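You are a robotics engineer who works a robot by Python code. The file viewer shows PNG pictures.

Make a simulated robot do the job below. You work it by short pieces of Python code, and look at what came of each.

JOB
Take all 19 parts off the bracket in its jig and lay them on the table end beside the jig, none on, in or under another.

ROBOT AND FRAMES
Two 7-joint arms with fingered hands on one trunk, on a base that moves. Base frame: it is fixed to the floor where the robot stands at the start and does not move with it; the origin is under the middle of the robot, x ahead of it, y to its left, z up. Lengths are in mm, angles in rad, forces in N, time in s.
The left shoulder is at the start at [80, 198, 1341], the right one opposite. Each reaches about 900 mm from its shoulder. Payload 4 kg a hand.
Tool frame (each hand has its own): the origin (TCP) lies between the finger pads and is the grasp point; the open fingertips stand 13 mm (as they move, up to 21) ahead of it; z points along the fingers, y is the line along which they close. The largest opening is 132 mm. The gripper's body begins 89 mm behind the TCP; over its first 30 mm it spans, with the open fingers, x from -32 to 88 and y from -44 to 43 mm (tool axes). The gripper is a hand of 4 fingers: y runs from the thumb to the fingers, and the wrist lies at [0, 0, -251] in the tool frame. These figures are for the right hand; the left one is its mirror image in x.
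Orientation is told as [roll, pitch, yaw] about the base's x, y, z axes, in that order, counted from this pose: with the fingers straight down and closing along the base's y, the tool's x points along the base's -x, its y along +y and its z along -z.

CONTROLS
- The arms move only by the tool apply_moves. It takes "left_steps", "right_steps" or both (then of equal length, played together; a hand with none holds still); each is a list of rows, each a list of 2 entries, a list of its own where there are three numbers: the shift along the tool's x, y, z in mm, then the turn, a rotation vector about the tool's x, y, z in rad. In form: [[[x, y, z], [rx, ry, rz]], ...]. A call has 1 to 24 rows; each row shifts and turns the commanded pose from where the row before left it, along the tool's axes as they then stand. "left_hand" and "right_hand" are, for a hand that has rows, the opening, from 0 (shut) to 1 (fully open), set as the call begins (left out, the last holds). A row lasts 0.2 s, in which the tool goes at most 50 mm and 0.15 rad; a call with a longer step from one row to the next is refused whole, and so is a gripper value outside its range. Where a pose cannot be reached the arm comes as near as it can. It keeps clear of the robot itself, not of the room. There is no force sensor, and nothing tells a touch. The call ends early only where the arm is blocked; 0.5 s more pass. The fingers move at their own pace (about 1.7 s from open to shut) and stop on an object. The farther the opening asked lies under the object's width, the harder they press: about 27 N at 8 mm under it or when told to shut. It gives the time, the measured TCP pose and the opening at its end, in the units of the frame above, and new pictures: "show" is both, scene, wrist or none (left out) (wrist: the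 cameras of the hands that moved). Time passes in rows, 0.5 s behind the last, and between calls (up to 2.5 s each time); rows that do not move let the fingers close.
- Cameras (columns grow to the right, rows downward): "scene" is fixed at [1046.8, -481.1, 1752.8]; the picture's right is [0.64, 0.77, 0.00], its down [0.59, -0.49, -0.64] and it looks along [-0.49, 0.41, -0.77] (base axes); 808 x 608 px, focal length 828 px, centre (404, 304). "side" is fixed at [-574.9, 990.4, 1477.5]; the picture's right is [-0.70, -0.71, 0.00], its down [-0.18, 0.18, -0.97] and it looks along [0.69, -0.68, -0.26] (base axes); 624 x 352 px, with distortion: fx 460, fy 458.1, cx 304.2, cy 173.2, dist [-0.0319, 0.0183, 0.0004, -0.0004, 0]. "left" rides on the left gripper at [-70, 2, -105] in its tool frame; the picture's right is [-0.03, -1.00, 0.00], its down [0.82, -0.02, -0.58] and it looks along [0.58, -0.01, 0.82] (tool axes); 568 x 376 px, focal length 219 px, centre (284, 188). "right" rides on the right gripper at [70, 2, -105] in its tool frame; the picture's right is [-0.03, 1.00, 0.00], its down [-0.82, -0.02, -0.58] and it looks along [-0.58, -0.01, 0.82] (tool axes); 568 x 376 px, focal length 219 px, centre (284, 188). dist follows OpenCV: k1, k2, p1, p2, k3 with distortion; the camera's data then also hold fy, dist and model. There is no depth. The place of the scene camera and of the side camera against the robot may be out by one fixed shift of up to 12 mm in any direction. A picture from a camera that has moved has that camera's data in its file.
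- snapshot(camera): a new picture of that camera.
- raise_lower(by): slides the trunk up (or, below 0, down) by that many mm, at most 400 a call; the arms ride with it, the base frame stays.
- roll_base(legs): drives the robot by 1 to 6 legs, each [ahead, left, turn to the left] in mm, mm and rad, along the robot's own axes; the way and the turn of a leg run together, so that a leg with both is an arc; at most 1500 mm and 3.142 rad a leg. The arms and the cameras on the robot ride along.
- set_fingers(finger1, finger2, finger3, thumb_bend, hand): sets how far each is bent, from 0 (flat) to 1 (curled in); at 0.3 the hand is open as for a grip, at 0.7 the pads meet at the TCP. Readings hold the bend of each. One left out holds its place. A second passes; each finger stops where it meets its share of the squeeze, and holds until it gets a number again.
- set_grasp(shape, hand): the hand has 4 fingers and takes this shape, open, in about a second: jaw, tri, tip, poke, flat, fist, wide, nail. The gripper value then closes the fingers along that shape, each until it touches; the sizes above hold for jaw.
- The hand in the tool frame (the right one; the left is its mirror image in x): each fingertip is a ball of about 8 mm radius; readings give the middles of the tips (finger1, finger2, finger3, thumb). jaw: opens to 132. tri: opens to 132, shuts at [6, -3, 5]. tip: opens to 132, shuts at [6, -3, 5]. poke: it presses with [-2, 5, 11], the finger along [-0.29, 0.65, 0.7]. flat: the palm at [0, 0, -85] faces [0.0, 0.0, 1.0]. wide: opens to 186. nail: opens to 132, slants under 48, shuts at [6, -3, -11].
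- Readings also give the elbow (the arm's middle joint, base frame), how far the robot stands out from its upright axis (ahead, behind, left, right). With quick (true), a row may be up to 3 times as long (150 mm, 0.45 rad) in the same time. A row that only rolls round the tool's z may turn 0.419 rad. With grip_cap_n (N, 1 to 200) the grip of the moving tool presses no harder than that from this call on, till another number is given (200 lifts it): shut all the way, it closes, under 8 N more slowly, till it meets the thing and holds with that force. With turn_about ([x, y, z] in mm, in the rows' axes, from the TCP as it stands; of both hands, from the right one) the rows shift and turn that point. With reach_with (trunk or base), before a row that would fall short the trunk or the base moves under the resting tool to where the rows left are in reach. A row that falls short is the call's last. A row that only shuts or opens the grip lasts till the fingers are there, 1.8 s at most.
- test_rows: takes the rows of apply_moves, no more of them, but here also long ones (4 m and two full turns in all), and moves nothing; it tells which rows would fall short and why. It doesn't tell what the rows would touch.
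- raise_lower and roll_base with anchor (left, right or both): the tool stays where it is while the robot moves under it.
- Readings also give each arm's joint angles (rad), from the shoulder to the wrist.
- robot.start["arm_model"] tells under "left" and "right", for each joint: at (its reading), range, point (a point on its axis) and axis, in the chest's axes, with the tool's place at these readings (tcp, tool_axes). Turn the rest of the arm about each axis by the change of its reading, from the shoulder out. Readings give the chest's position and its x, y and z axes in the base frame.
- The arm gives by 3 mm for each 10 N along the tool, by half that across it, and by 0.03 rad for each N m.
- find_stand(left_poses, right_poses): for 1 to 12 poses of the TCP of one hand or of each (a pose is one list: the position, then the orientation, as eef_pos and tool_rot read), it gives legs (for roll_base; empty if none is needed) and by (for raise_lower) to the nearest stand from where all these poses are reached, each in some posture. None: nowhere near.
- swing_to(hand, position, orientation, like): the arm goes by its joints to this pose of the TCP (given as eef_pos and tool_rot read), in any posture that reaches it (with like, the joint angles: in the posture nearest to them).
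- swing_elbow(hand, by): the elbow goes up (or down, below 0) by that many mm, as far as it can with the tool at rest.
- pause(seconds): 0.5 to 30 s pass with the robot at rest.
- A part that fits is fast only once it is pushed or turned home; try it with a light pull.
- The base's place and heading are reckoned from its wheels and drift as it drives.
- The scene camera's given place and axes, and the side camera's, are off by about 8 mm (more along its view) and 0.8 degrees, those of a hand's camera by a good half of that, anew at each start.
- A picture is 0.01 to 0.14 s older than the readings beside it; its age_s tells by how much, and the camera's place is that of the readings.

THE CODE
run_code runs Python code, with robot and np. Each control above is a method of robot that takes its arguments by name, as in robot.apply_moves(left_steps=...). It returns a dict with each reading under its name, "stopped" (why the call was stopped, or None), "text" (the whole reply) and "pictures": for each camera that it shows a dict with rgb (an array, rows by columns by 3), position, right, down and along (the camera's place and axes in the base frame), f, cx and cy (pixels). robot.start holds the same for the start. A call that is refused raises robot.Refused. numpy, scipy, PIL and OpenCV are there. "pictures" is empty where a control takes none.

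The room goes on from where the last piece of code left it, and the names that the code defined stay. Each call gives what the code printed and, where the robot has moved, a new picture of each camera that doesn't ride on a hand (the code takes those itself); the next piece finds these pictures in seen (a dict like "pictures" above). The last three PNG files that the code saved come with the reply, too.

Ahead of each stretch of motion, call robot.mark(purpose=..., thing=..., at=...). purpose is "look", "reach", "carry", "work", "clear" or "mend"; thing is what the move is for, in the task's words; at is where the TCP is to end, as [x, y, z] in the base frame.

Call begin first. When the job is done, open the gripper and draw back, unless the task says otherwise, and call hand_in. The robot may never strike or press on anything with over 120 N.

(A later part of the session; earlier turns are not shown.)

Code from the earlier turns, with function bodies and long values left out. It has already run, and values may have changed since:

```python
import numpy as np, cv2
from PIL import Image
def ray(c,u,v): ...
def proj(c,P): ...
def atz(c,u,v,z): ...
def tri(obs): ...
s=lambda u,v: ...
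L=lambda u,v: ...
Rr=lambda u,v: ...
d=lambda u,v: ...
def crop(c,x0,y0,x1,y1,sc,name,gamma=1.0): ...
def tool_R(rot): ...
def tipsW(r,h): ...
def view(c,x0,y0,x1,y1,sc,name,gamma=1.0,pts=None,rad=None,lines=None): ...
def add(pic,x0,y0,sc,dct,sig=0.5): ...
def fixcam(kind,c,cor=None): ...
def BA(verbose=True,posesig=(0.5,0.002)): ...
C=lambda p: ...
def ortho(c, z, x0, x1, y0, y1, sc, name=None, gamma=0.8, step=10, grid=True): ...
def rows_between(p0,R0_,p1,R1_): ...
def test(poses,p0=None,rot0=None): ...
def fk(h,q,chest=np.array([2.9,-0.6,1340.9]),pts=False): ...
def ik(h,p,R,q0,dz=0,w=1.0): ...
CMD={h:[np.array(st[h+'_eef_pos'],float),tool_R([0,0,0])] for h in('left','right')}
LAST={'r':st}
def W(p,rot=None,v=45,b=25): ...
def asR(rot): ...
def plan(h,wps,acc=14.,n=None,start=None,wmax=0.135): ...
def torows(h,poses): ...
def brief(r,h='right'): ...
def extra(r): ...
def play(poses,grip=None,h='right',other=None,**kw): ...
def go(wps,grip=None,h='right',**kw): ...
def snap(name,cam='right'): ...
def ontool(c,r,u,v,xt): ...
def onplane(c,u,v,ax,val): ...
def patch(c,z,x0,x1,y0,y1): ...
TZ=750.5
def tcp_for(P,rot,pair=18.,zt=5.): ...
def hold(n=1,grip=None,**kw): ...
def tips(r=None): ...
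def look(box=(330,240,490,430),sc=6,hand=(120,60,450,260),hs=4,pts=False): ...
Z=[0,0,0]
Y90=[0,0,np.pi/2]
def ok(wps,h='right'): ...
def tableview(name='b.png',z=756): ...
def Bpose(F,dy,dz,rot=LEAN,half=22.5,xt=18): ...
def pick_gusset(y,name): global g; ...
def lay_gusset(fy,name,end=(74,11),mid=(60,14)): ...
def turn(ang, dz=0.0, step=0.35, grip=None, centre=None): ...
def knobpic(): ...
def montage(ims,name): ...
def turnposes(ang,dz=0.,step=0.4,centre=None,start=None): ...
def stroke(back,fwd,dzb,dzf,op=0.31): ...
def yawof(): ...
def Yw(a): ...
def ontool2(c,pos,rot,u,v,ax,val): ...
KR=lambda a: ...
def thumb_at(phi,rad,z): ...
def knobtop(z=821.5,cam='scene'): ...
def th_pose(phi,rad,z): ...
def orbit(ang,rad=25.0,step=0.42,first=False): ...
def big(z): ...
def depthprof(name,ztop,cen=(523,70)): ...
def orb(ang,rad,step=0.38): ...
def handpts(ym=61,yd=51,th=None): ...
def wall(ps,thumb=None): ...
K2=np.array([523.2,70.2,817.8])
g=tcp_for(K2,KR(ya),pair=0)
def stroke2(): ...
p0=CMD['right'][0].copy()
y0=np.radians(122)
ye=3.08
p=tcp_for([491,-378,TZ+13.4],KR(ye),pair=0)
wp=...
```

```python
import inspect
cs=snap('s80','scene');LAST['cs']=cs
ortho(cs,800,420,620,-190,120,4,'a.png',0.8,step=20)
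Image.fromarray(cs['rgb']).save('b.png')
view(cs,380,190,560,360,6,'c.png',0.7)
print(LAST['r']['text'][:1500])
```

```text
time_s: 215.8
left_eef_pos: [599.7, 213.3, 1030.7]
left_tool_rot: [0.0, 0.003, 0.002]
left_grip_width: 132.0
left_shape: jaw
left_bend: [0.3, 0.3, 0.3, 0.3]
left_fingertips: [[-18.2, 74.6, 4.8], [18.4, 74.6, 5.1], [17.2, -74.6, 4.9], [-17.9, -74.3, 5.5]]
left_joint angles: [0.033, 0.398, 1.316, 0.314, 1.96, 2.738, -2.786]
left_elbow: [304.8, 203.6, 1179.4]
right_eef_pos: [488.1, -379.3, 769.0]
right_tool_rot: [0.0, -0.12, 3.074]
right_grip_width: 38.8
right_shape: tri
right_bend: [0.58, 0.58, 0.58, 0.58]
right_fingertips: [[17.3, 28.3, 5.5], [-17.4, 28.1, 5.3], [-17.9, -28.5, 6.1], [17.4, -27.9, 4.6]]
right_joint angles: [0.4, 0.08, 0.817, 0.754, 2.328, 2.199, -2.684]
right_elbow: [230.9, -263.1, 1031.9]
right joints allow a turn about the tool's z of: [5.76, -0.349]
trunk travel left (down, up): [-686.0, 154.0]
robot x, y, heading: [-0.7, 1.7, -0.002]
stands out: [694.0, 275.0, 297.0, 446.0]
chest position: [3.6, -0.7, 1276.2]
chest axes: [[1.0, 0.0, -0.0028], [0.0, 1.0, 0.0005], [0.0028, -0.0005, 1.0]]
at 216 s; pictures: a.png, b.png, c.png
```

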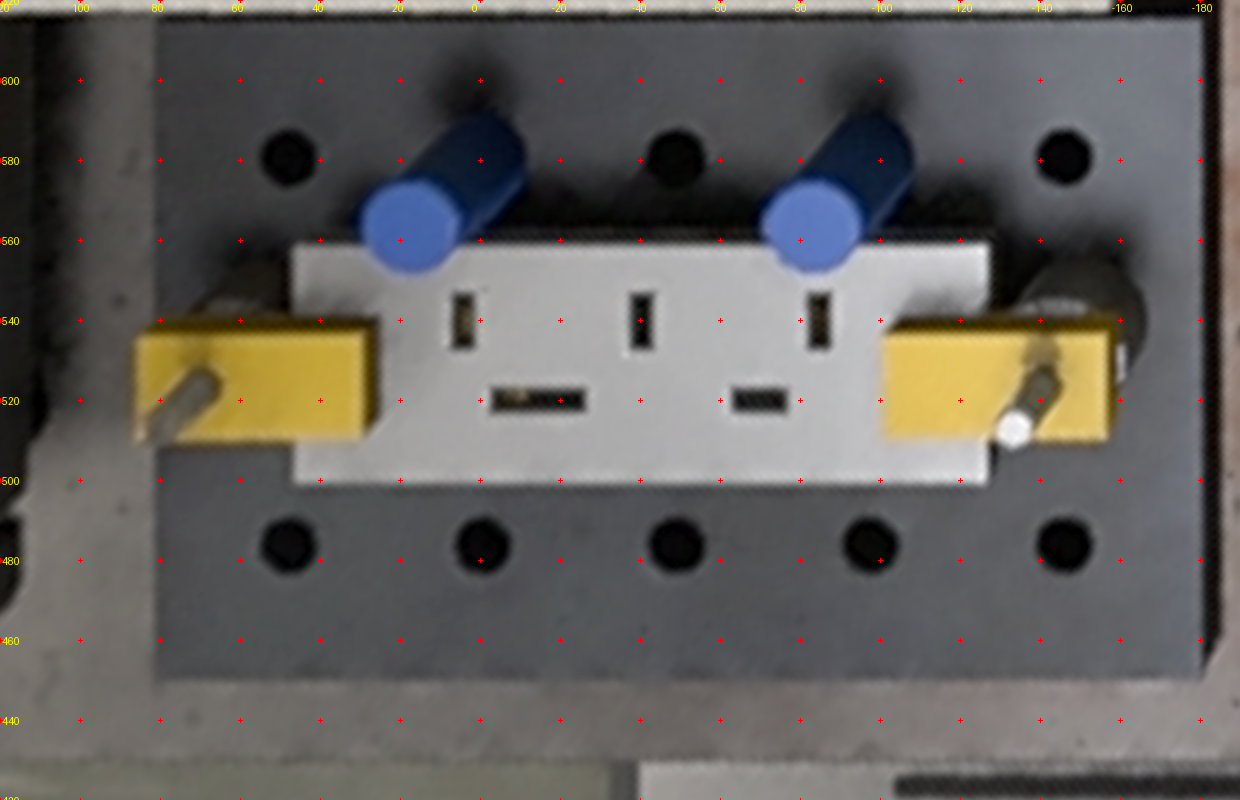

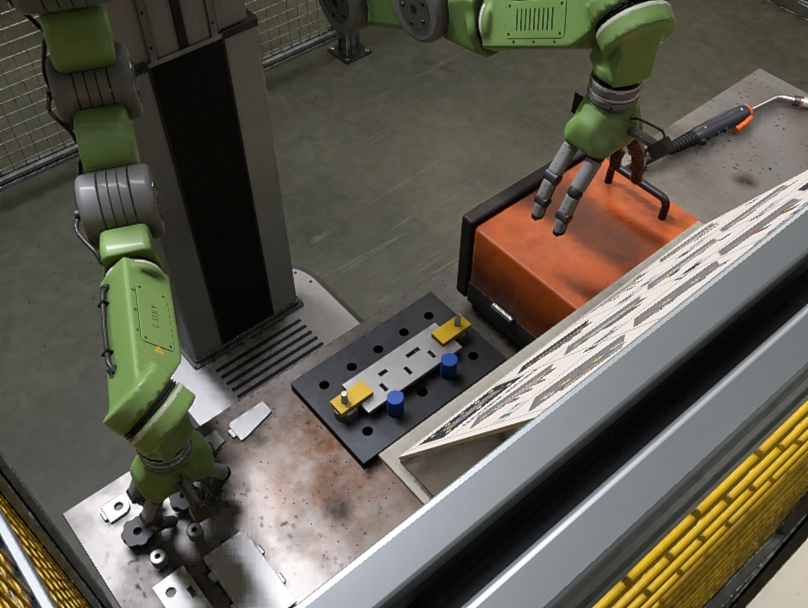

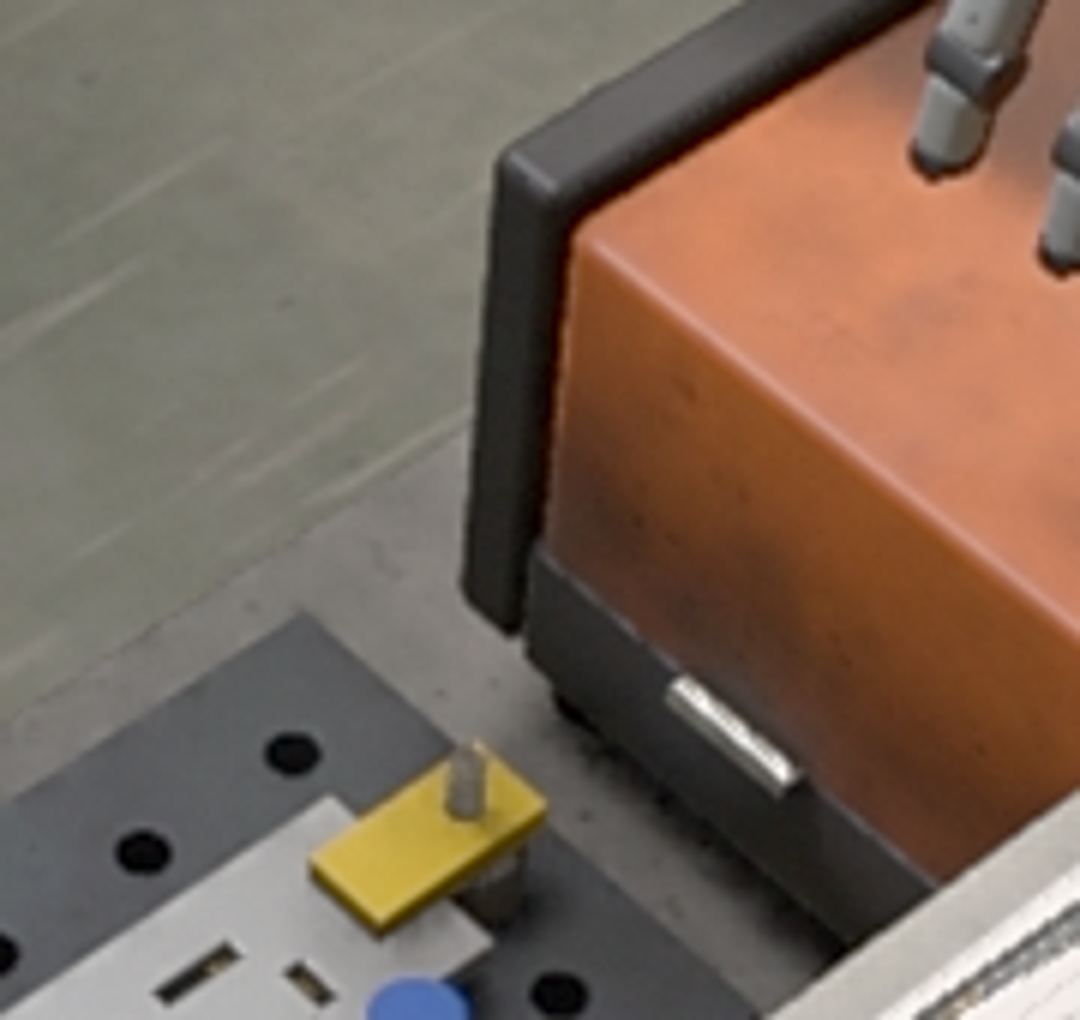

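```python
p=CMD['right'][0]
wps=[W([p[0]+3,p[1],812],None,25,20),W([520,-190,850],Y90,48,40),W([524.5,-129,835],Y90,30)]
if ok(wps):
    robot.mark(purpose='reach',thing='right clamp strap',at=[524.5,-129,835])
    go(wps,grip=0.31)
    a,b=look(box=(300,330,420,440),sc=8,pts=True);tips()
    ortho(a,800,490,570,-175,-85,10,'c.png',0.8)
```

```text
every row is in reach
t 219.9 pos [523.9, -130.5, 834.9] err [-0.6 -1.5 -0.1] [-0.003 -0.001 -0.004] w 39.9 stop None
pic 73
tips [[17.3, 28.3, 5.5], [-17.4, 28.1, 5.3], [-19.0, -28.5, 5.2], [17.9, -28.8, 5.4]] bend [0.58, 0.58, 0.58, 0.58]
 world [[495.5, -147.7, 829.4], [495.9, -113.0, 829.5], [552.5, -111.6, 829.7], [552.6, -148.5, 829.6]]
at 220 s; pictures: scene, side, a.png, b.png, c.png
```

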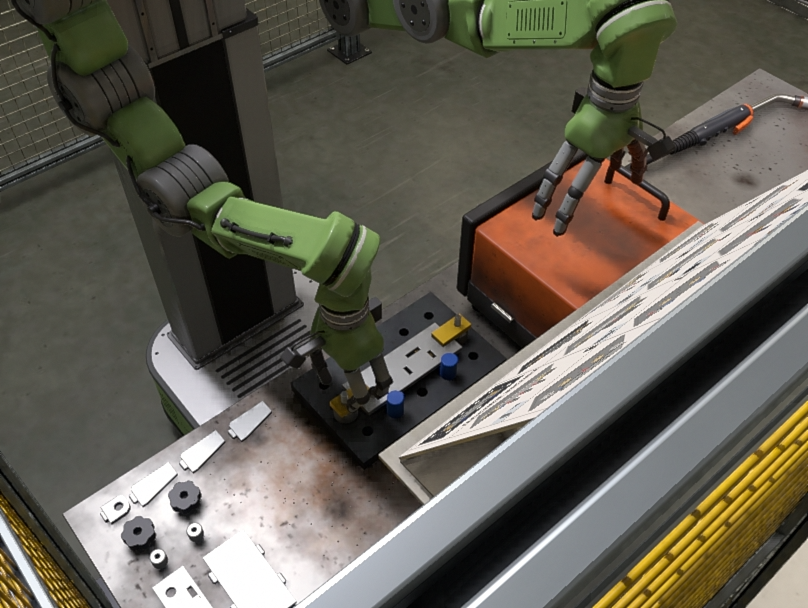

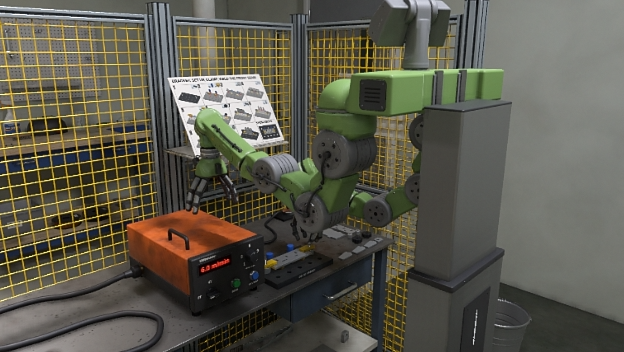

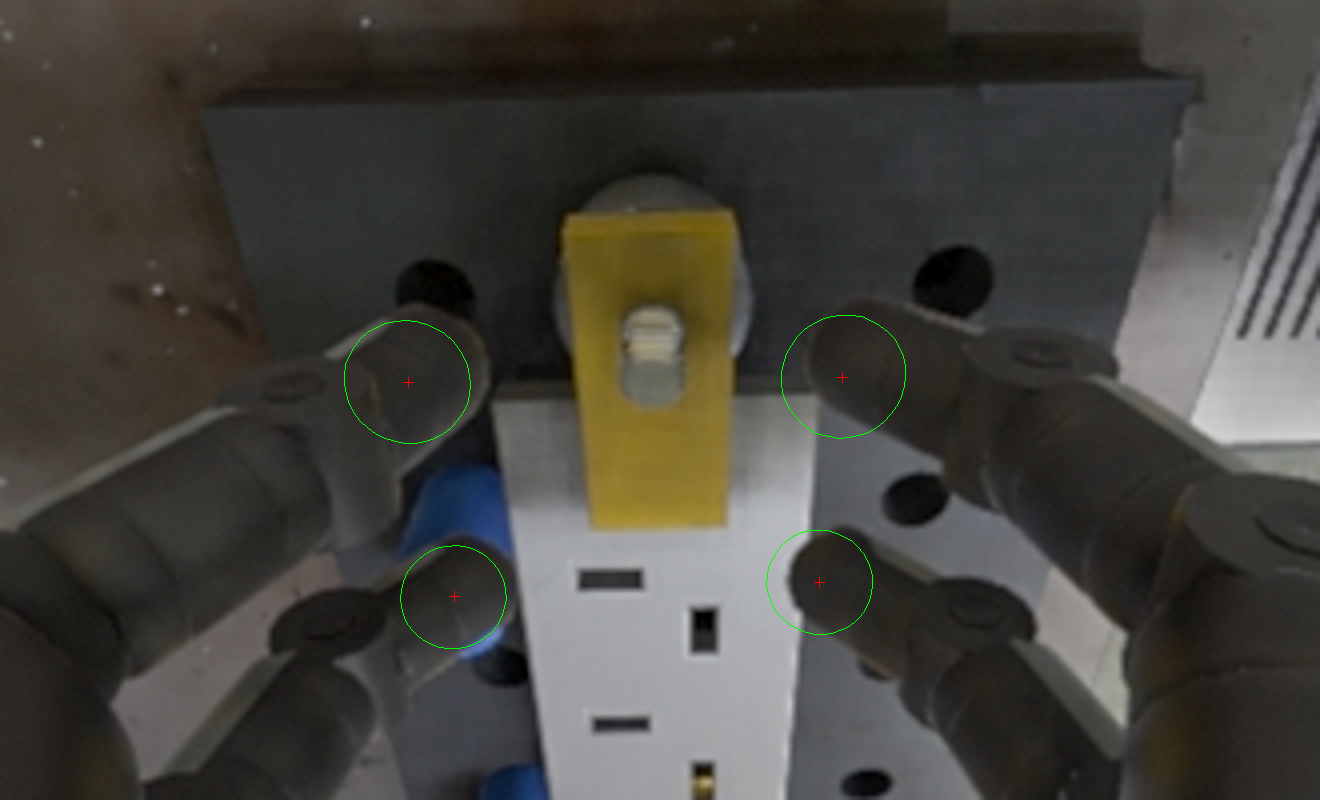

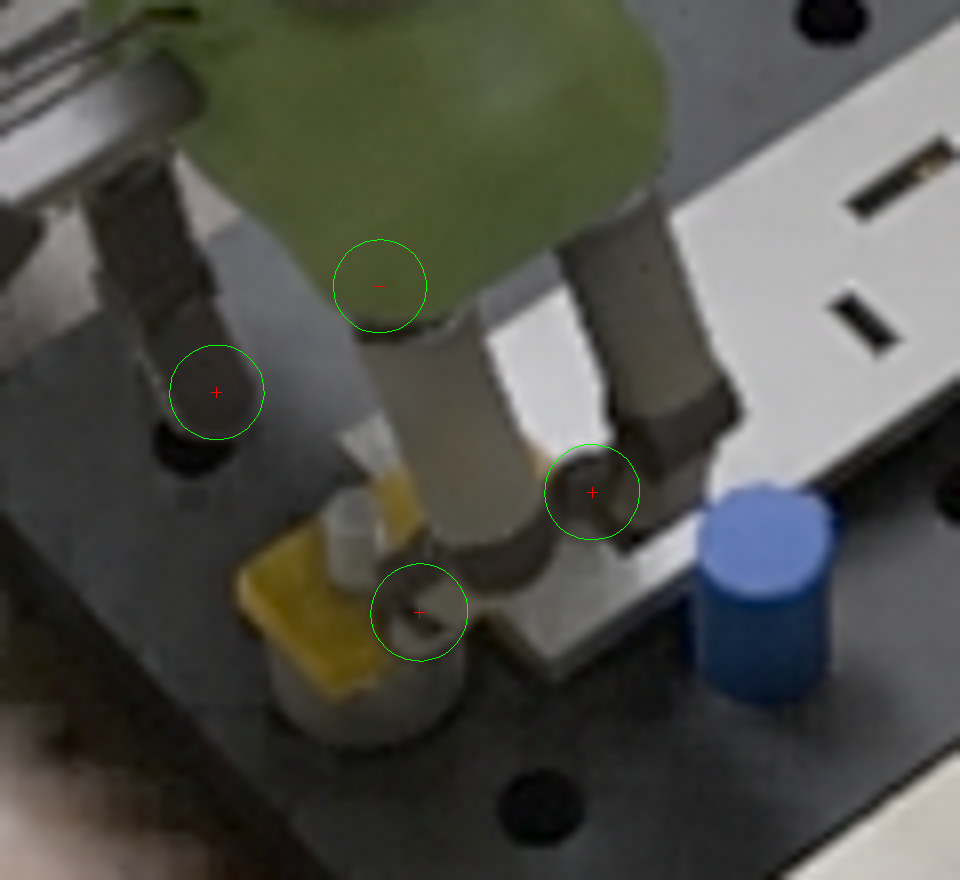

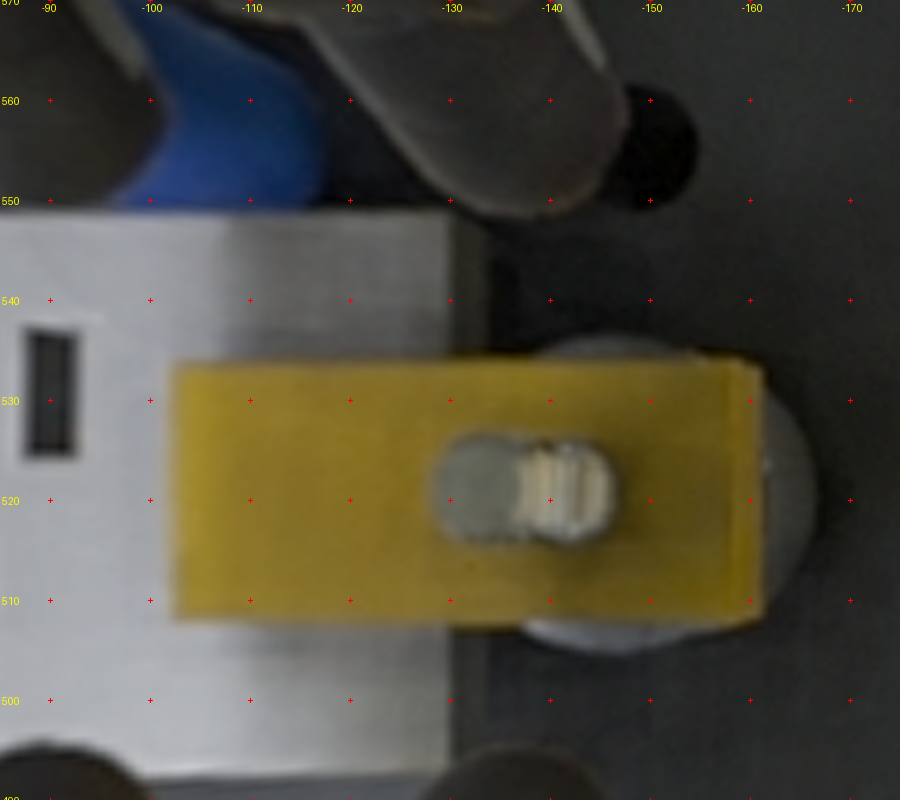

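```python
robot.mark(purpose='reach',thing='right clamp strap',at=[523.8,-128,803])
go([W([523.8,-128,803],Y90,16)])
hold(2,grip=0);tips()
a,b=look(box=(300,330,420,440),sc=8)
```

```text
t 220.8 pos [521.8, -130.6, 804.8] err [-2.  -2.6  1.8] [-0.001 -0.001 -0.004] w 40.3 stop None
t 222.3 pos [521.8, -130.8, 805.3] err [-2.  -2.8  2.3] [-0.001 -0.001 -0.004] w 21.5 stop None
tips [[18.0, 17.7, 4.7], [-18.1, 17.8, 3.2], [-18.6, -18.3, 4.5], [17.5, -17.1, 5.1]] bend [0.64, 0.65, 0.65, 0.64]
 world [[504.0, -148.7, 800.6], [504.1, -112.6, 802.1], [540.2, -112.3, 800.8], [538.8, -148.4, 800.2]]
pic 74
at 222 s; pictures: scene, side, a.png, b.png
```

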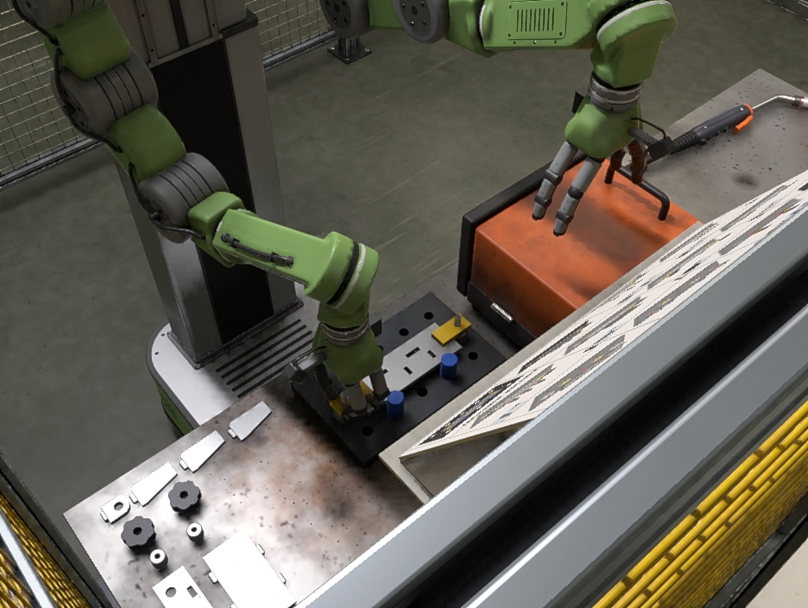

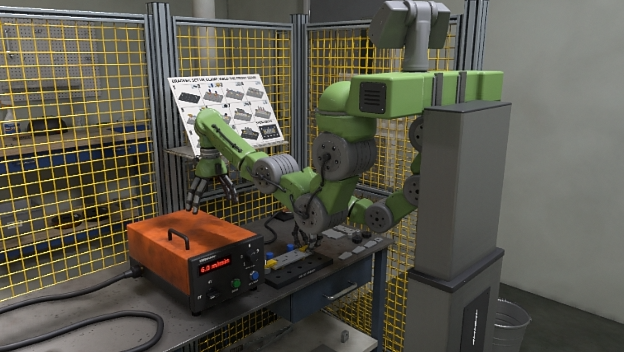

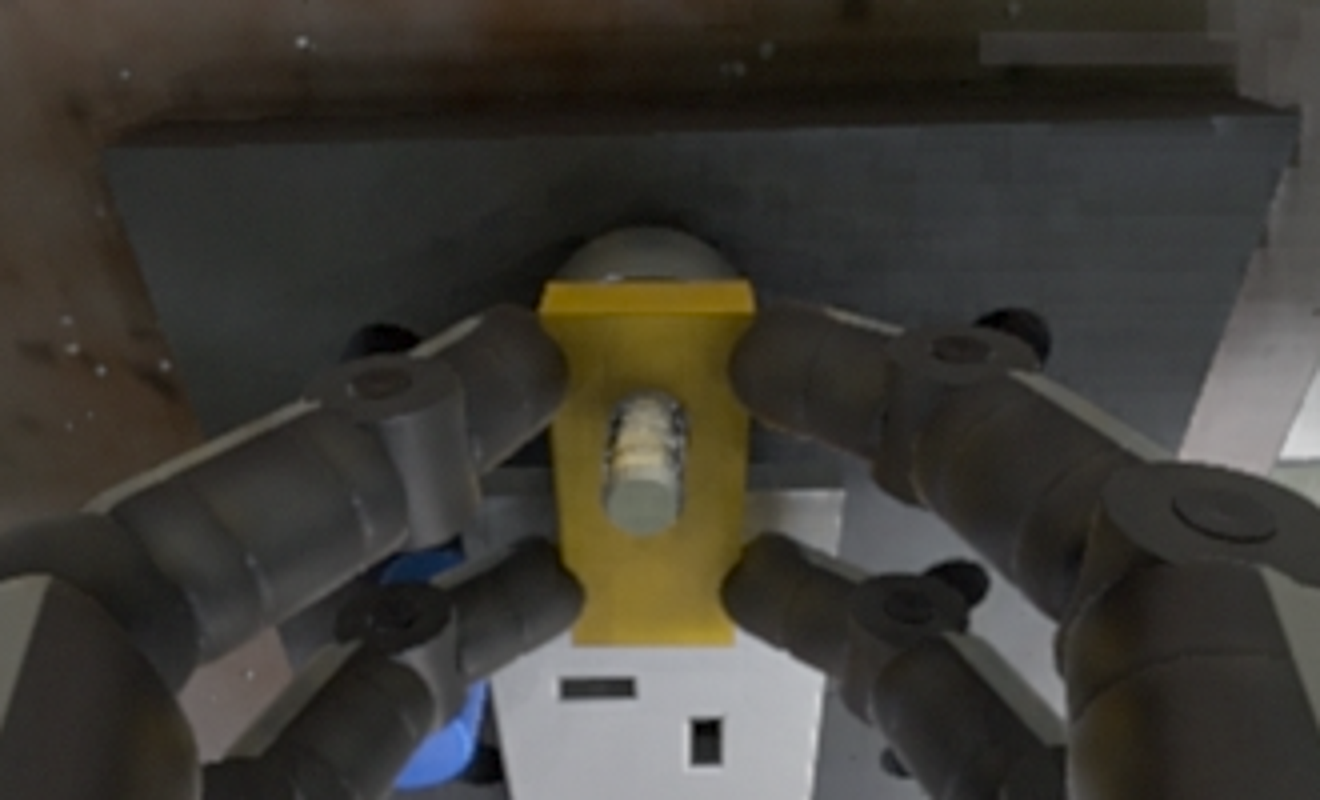

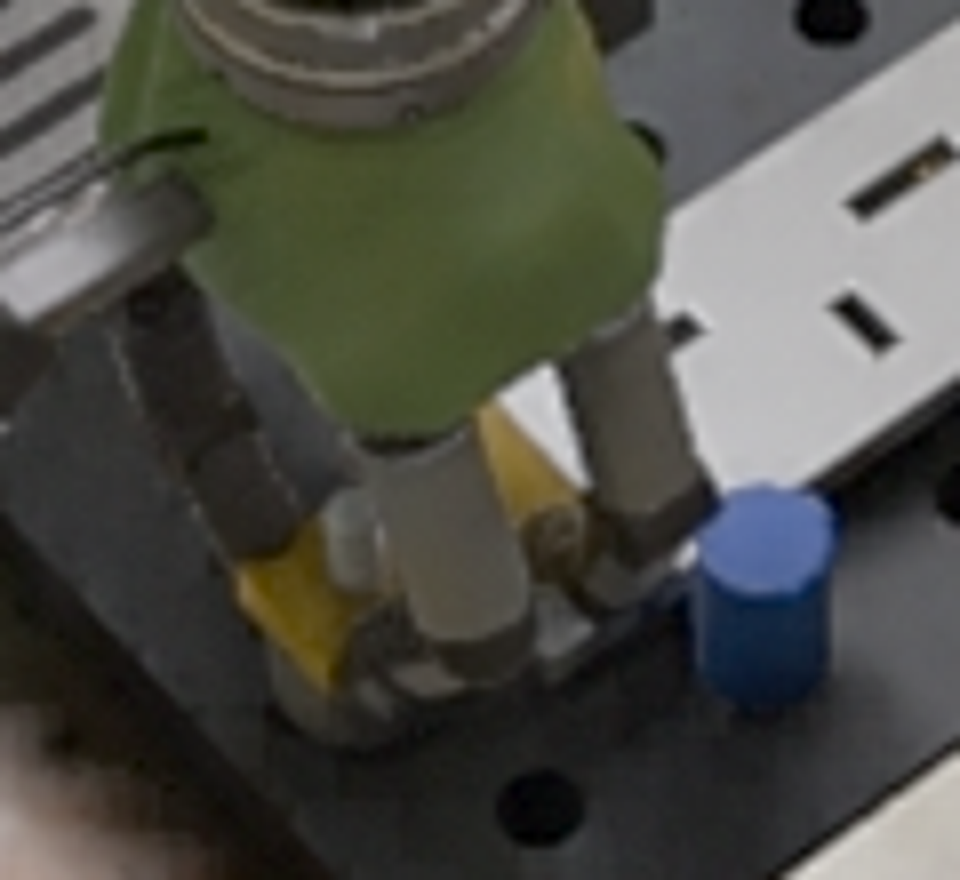

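```python
a=C('r74');a0=C('r73');s=C('s80')
def uv(x,y): return (120+x/4,60+y/4)
for z in [796,798,800,802]:
    P=[atz(a,*uv(*q),z) for q in [(540,313),(755,313),(573,645),(734,645)]]
    P0=[atz(a0,*uv(*q),z) for q in [(562,236),(737,231),(591,528),(727,526)]]
    print(z,np.round(P,1)[:,:2].tolist(),'w',round(np.linalg.norm(P[0]-P[1]),1),round(np.linalg.norm(P[2]-P[3]),1),'L',round(np.linalg.norm((P[0]+P[1]-P[2]-P[3])/2),1))
    print('   ',np.round(P0,1)[:,:2].tolist(),'w',round(np.linalg.norm(P0[0]-P0[1]),1),round(np.linalg.norm(P0[2]-P0[3]),1),'L',round(np.linalg.norm((P0[0]+P0[1]-P0[2]-P0[3])/2),1))
# strap thickness
Pe=atz(a,*uv(648,313),800);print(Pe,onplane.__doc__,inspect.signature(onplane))
o,d=ray(a,*uv(648,282));print('bottom edge',o+d*(Pe[1]-o[1])/d[1])
Pe=atz(a,*uv(800,490),790);o,d=ray(a,*uv(800,463));print('plate',Pe,o+d*(Pe[1]-o[1])/d[1])
print(a['position'],a0['position'])
view(a,230,120,340,240,10,'a.png',0.6)
```

```text
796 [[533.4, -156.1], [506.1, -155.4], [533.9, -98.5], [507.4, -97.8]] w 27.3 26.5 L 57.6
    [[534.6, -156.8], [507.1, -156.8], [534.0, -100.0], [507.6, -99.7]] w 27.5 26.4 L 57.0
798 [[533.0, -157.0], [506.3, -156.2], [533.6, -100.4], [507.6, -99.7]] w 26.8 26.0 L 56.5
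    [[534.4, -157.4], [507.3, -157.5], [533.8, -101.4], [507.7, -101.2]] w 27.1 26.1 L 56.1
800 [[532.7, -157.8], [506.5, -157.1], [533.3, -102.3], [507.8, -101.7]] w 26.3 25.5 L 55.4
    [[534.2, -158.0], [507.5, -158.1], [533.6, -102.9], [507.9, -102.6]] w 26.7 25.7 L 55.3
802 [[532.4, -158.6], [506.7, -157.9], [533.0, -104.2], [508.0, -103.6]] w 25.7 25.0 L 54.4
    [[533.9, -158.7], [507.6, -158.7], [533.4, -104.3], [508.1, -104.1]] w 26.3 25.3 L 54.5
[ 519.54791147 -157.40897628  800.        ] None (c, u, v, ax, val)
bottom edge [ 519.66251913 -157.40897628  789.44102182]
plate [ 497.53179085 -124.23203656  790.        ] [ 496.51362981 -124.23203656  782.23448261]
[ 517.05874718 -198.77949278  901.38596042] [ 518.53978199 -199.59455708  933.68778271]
at 222 s; pictures: a.png
```

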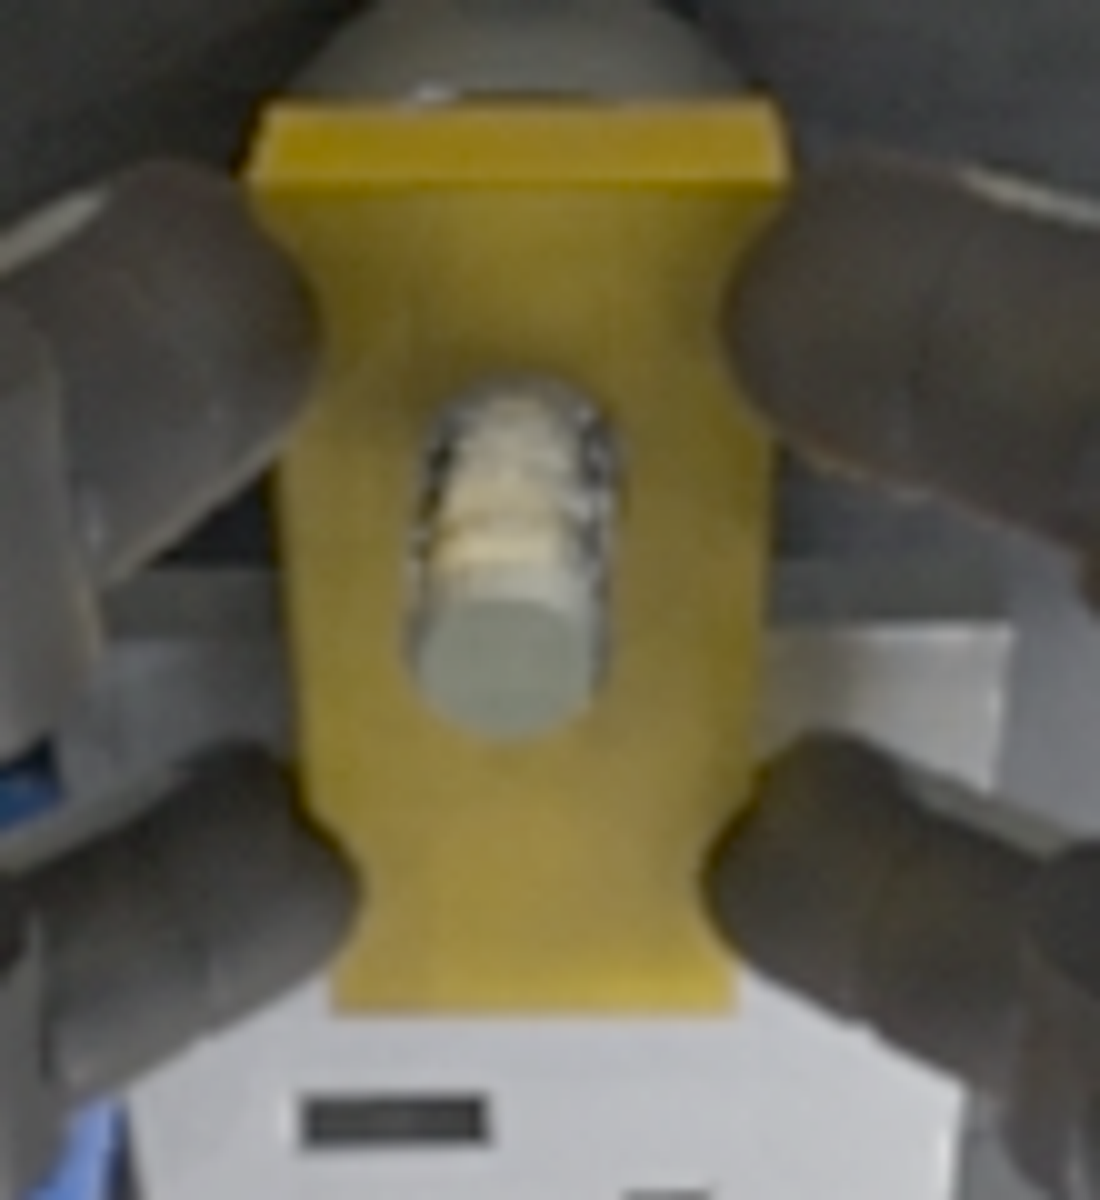

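```python
robot.mark(purpose='mend',thing='right clamp strap',at=[524.3,-127,800])
p,R=CMD['right']
play([(p.copy(),R),(np.array([524.3,-127.5,801.5]),R),(np.array([524.3,-127,800.0]),R)],grip=0.235)
hold(2,grip=0);tips()
a,b=look(box=(300,330,420,440),sc=8)
view(a,230,120,340,240,10,'a.png',0.6)
```

```text
t 224.0 pos [522.1, -130.3, 804.8] err [-2.2 -3.3  4.8] [-0.002 -0.002 -0.003] w 30.7 stop None
t 225.1 pos [523.9, -129.3, 803.0] err [-0.4 -2.3  3. ] [-0.    -0.002 -0.003] w 22.8 stop None
tips [[18.0, 19.3, 4.5], [-18.1, 19.0, 4.2], [-18.2, -17.6, 3.7], [17.3, -17.5, 5.6]] bend [0.64, 0.63, 0.65, 0.63]
 world [[504.6, -147.2, 798.5], [505.0, -111.1, 798.8], [541.6, -111.1, 799.3], [541.4, -146.6, 797.4]]
pic 75
at 225 s; pictures: scene, side, b.png, a.png
```

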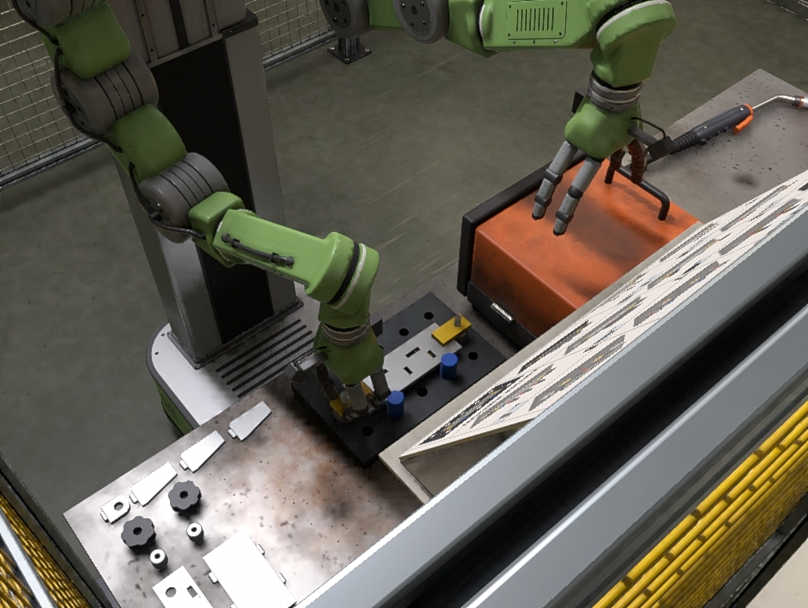

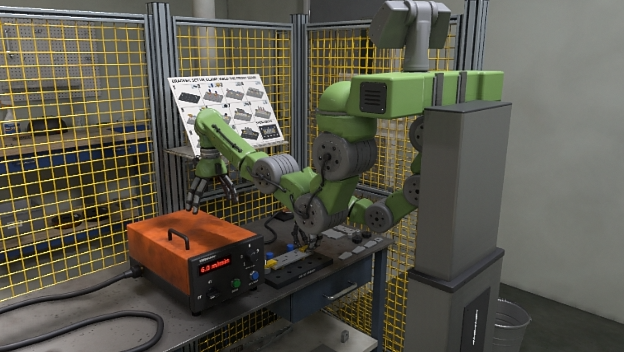

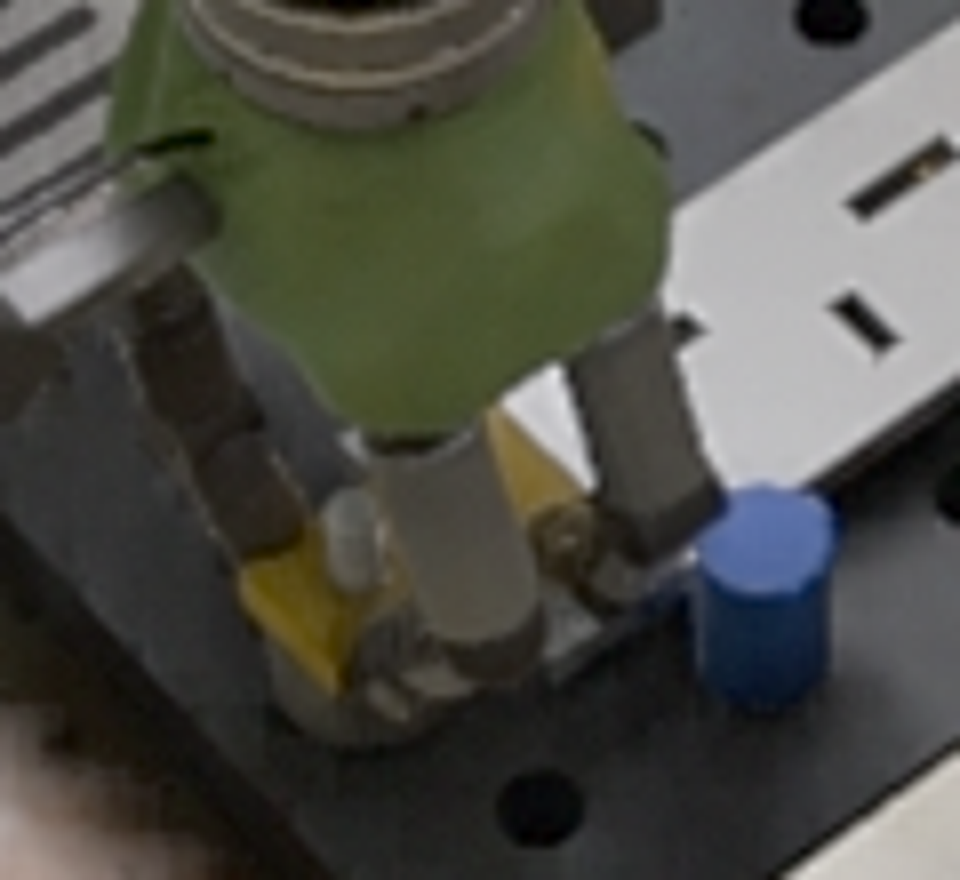

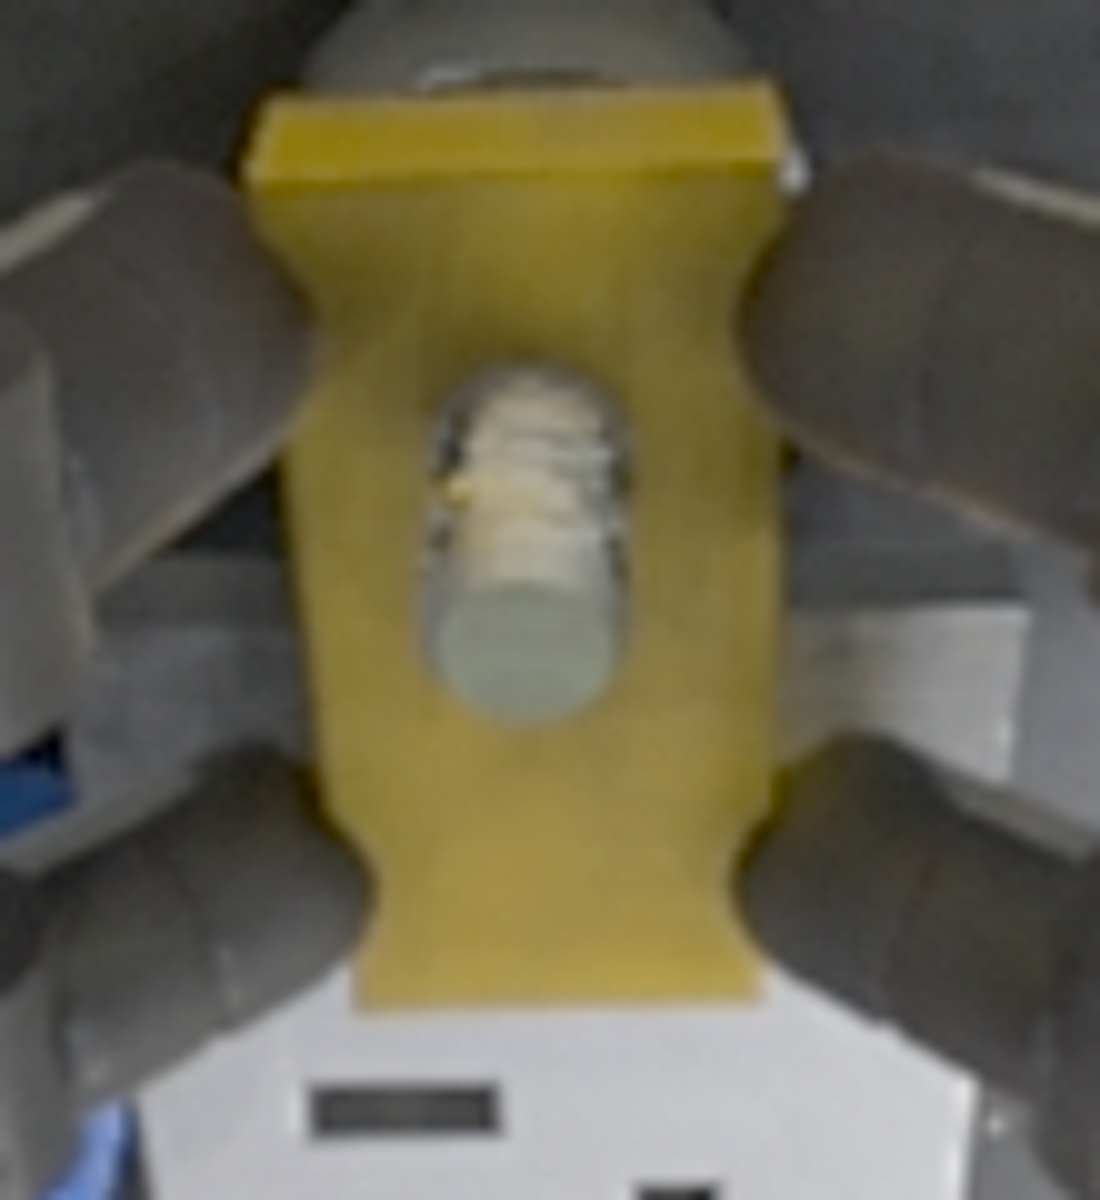

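```python
p=CMD['right'][0].copy()
robot.mark(purpose='carry',thing='right clamp strap',at=[672,-200,762.5])
go([W(p+[0,0,14],None,5,0),W(p+[0,0,44],None,10)])
tips()
a,b=look(box=(300,330,420,440),sc=8)
tableview('c.png')
print(ok([W([560,-150,850],None,40,30),W([668,-198,820],Z,45,25),W([673,-199,780],Z,25,0),W([673,-199,762.5],Z,8)]))
```

```text
t 227.1 pos [524.1, -127.6, 845.8] err [-0.2 -0.6  1.8] [-0.004 -0.001 -0.003] w 22.8 stop None
tips [[18.3, 17.6, 3.8], [-18.1, 19.0, 4.2], [-18.4, -15.8, 4.1], [17.9, -17.0, 4.2]] bend [0.64, 0.64, 0.66, 0.64]
 world [[506.5, -145.9, 842.1], [505.2, -109.5, 841.5], [540.0, -109.3, 841.6], [541.1, -145.6, 841.7]]
pic 76
every row is in reach
True
at 227 s; pictures: scene, side, a.png, b.png, c.png
```

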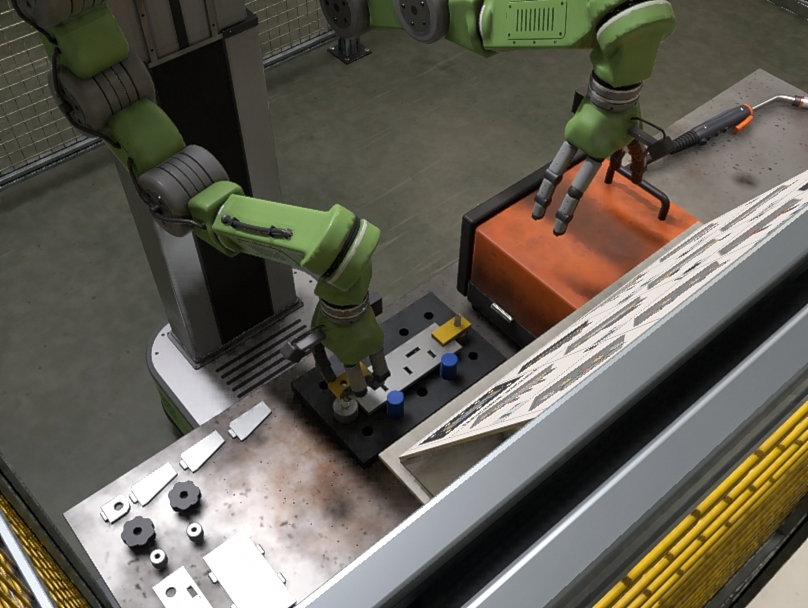

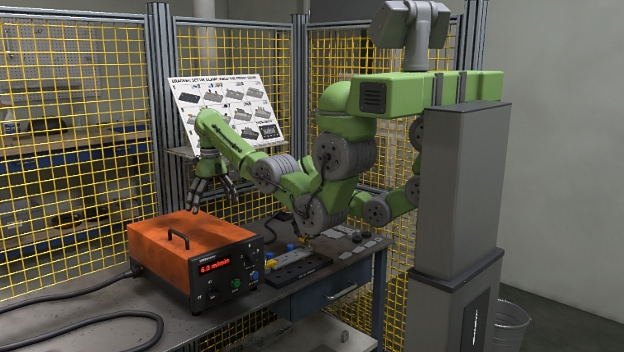

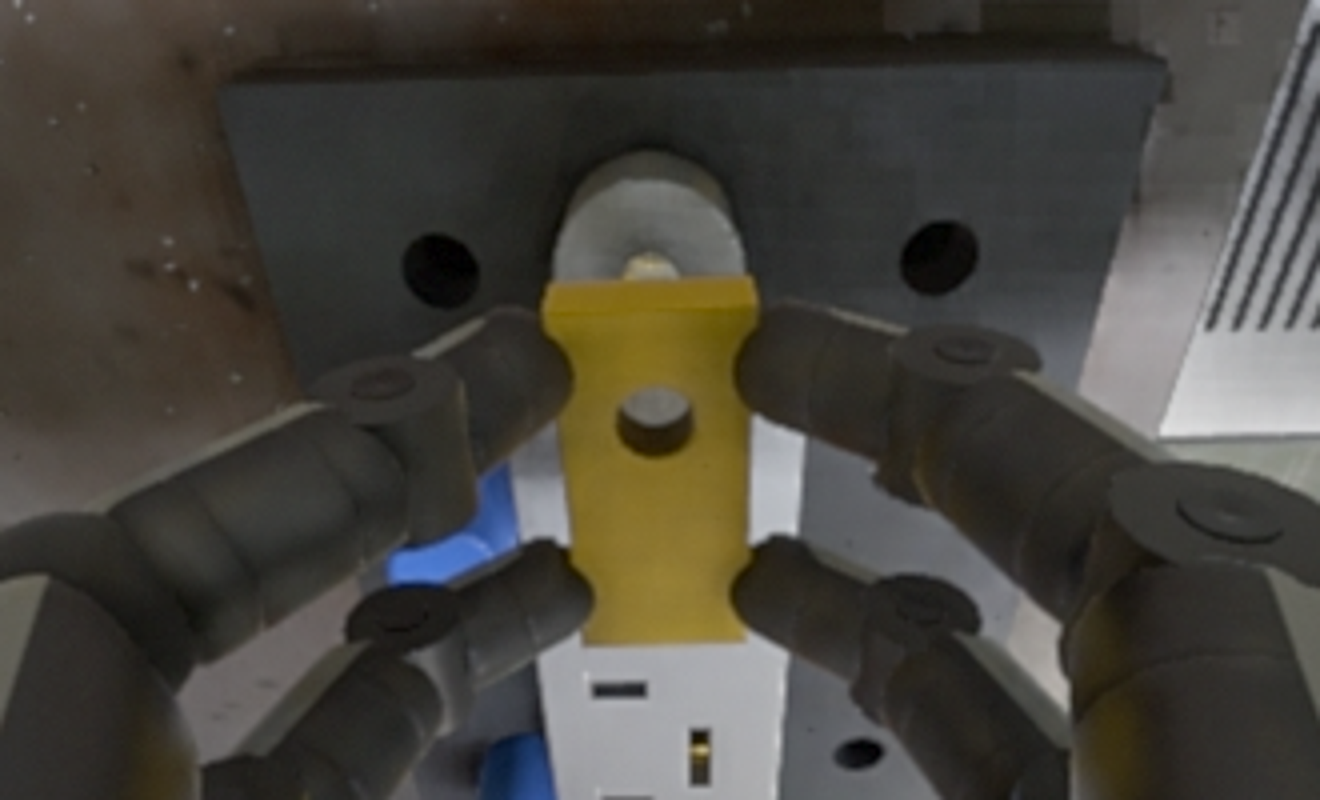

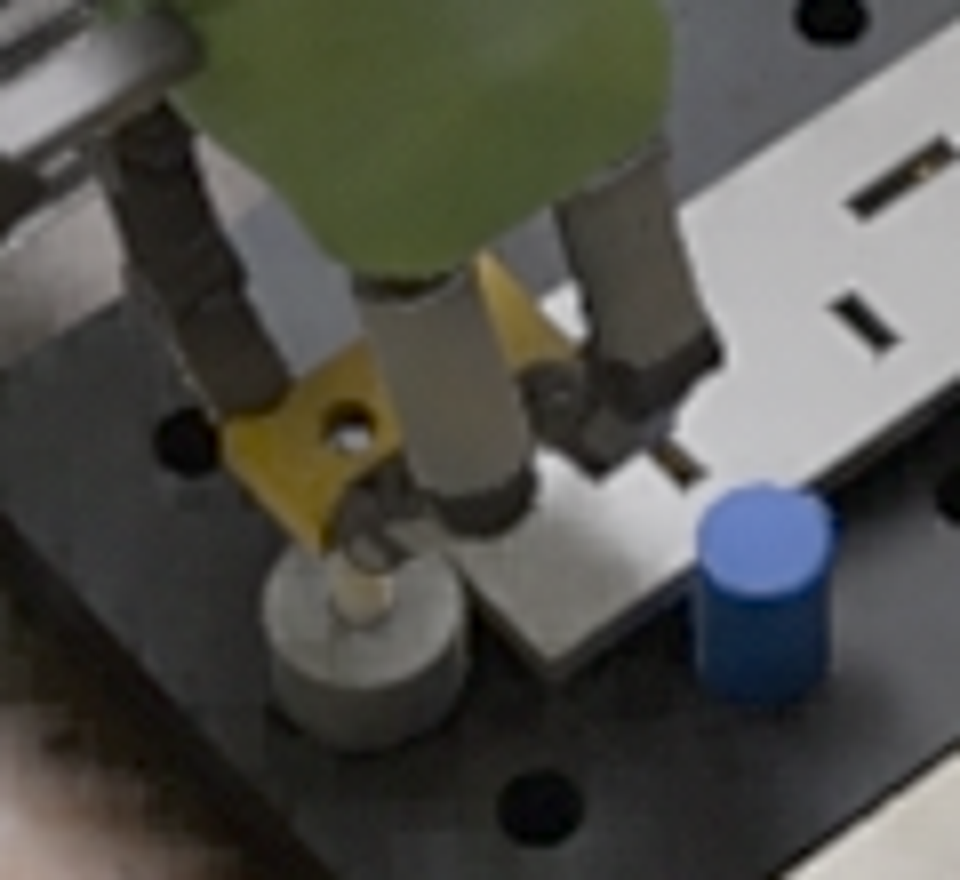

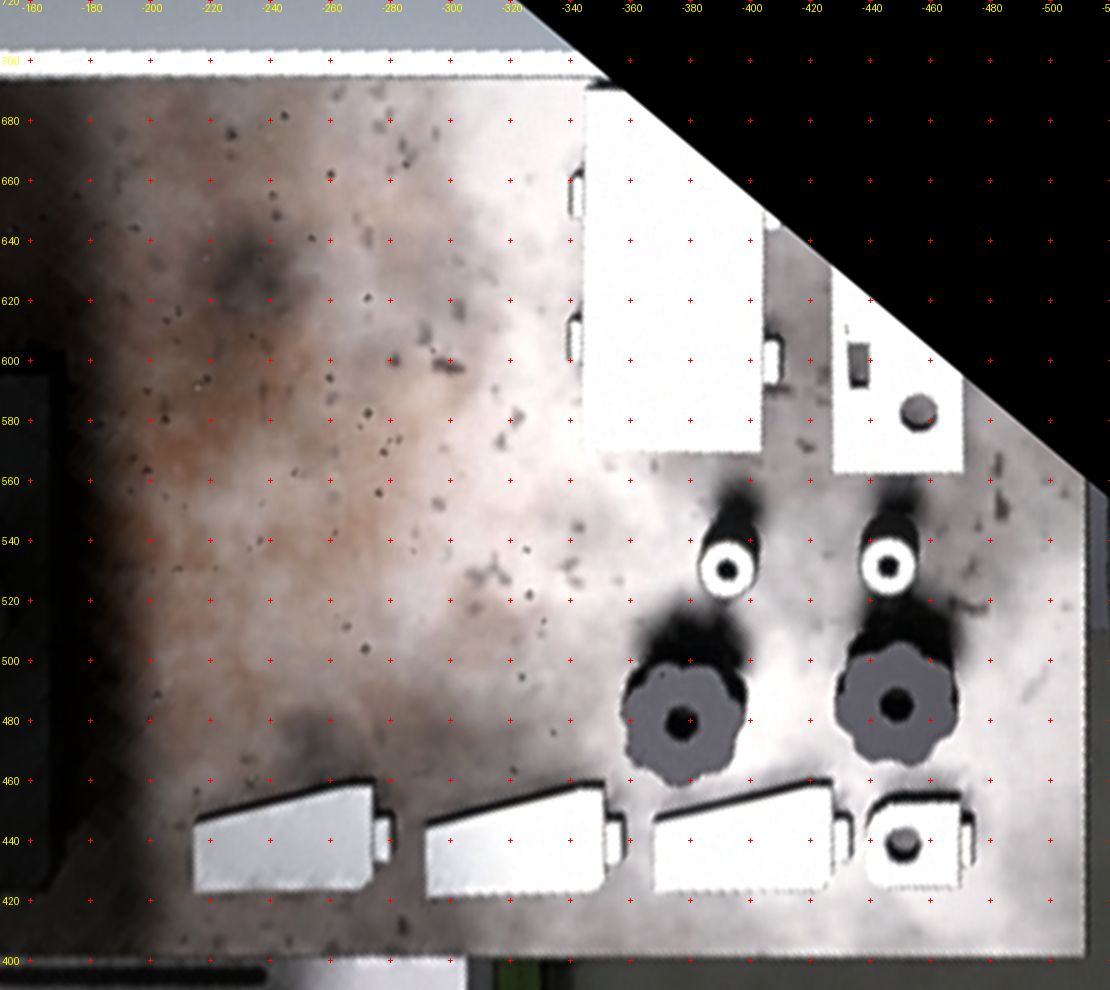

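```python
robot.mark(purpose='carry',thing='right clamp strap',at=[673,-199,762.5])
go([W([560,-150,848],None,40,30),W([668,-198,815],Z,45,25),W([673,-199,778],Z,25,0),W([673,-199,762.5],Z,8)])
a,b=look(box=None);view(a,120,60,450,260,3,'c.png',0.75)
assert LAST['r']['right_grip_width']>18
robot.mark(purpose='clear',thing='right clamp strap',at=[673,-199,795])
hold(1,grip=0.27)
wps=[W([671,-199,800],None,25,20),W([600,-90,855],Yw(0.9),48,50),W([528,45,855],Y90,45,15),W([524.5,58.5,836],Y90,25)]
print(wall(plan('right',wps)))
if ok(wps) and wall(plan('right',wps)).max()<121:
    robot.mark(purpose='reach',thing='left clamp strap',at=[524.5,58.5,836])
    go(wps,grip=0.29)
    a,b=look(box=None,pts=True);tips()
    ortho(a,800,490,570,15,105,10,'b.png',0.8)
```

```text
t 231.6 pos [672.0, -201.3, 762.6] err [-1.  -2.3  0.1] [ 0.004 -0.002 -0.002] w 23.0 stop None
pic 77
t 233.1 pos [671.8, -201.5, 763.0] err [-1.2 -2.5  0.5] [ 0.002 -0.002 -0.002] w 38.2 stop None
[-138. -135. -125. -108.  -91.  -74.  -59.  -44.  -31.  -10.   11.   32.
   52.   72.   86.  112.]
every row is in reach
t 237.6 pos [523.9, 56.7, 835.7] err [-0.6 -1.8 -0.3] [ 0.004  0.003 -0.007] w 38.8 stop None
pic 78
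tips [[17.5, 27.0, 5.3], [-18.2, 27.0, 4.6], [-17.2, -27.3, 5.4], [17.7, -28.0, 6.1]] bend [0.58, 0.59, 0.59, 0.59]
 world [[496.8, 39.4, 830.4], [497.0, 75.1, 831.3], [551.3, 73.7, 830.3], [551.8, 38.8, 829.4]]
at 238 s; pictures: scene, side, c.png, a.png, b.png
```

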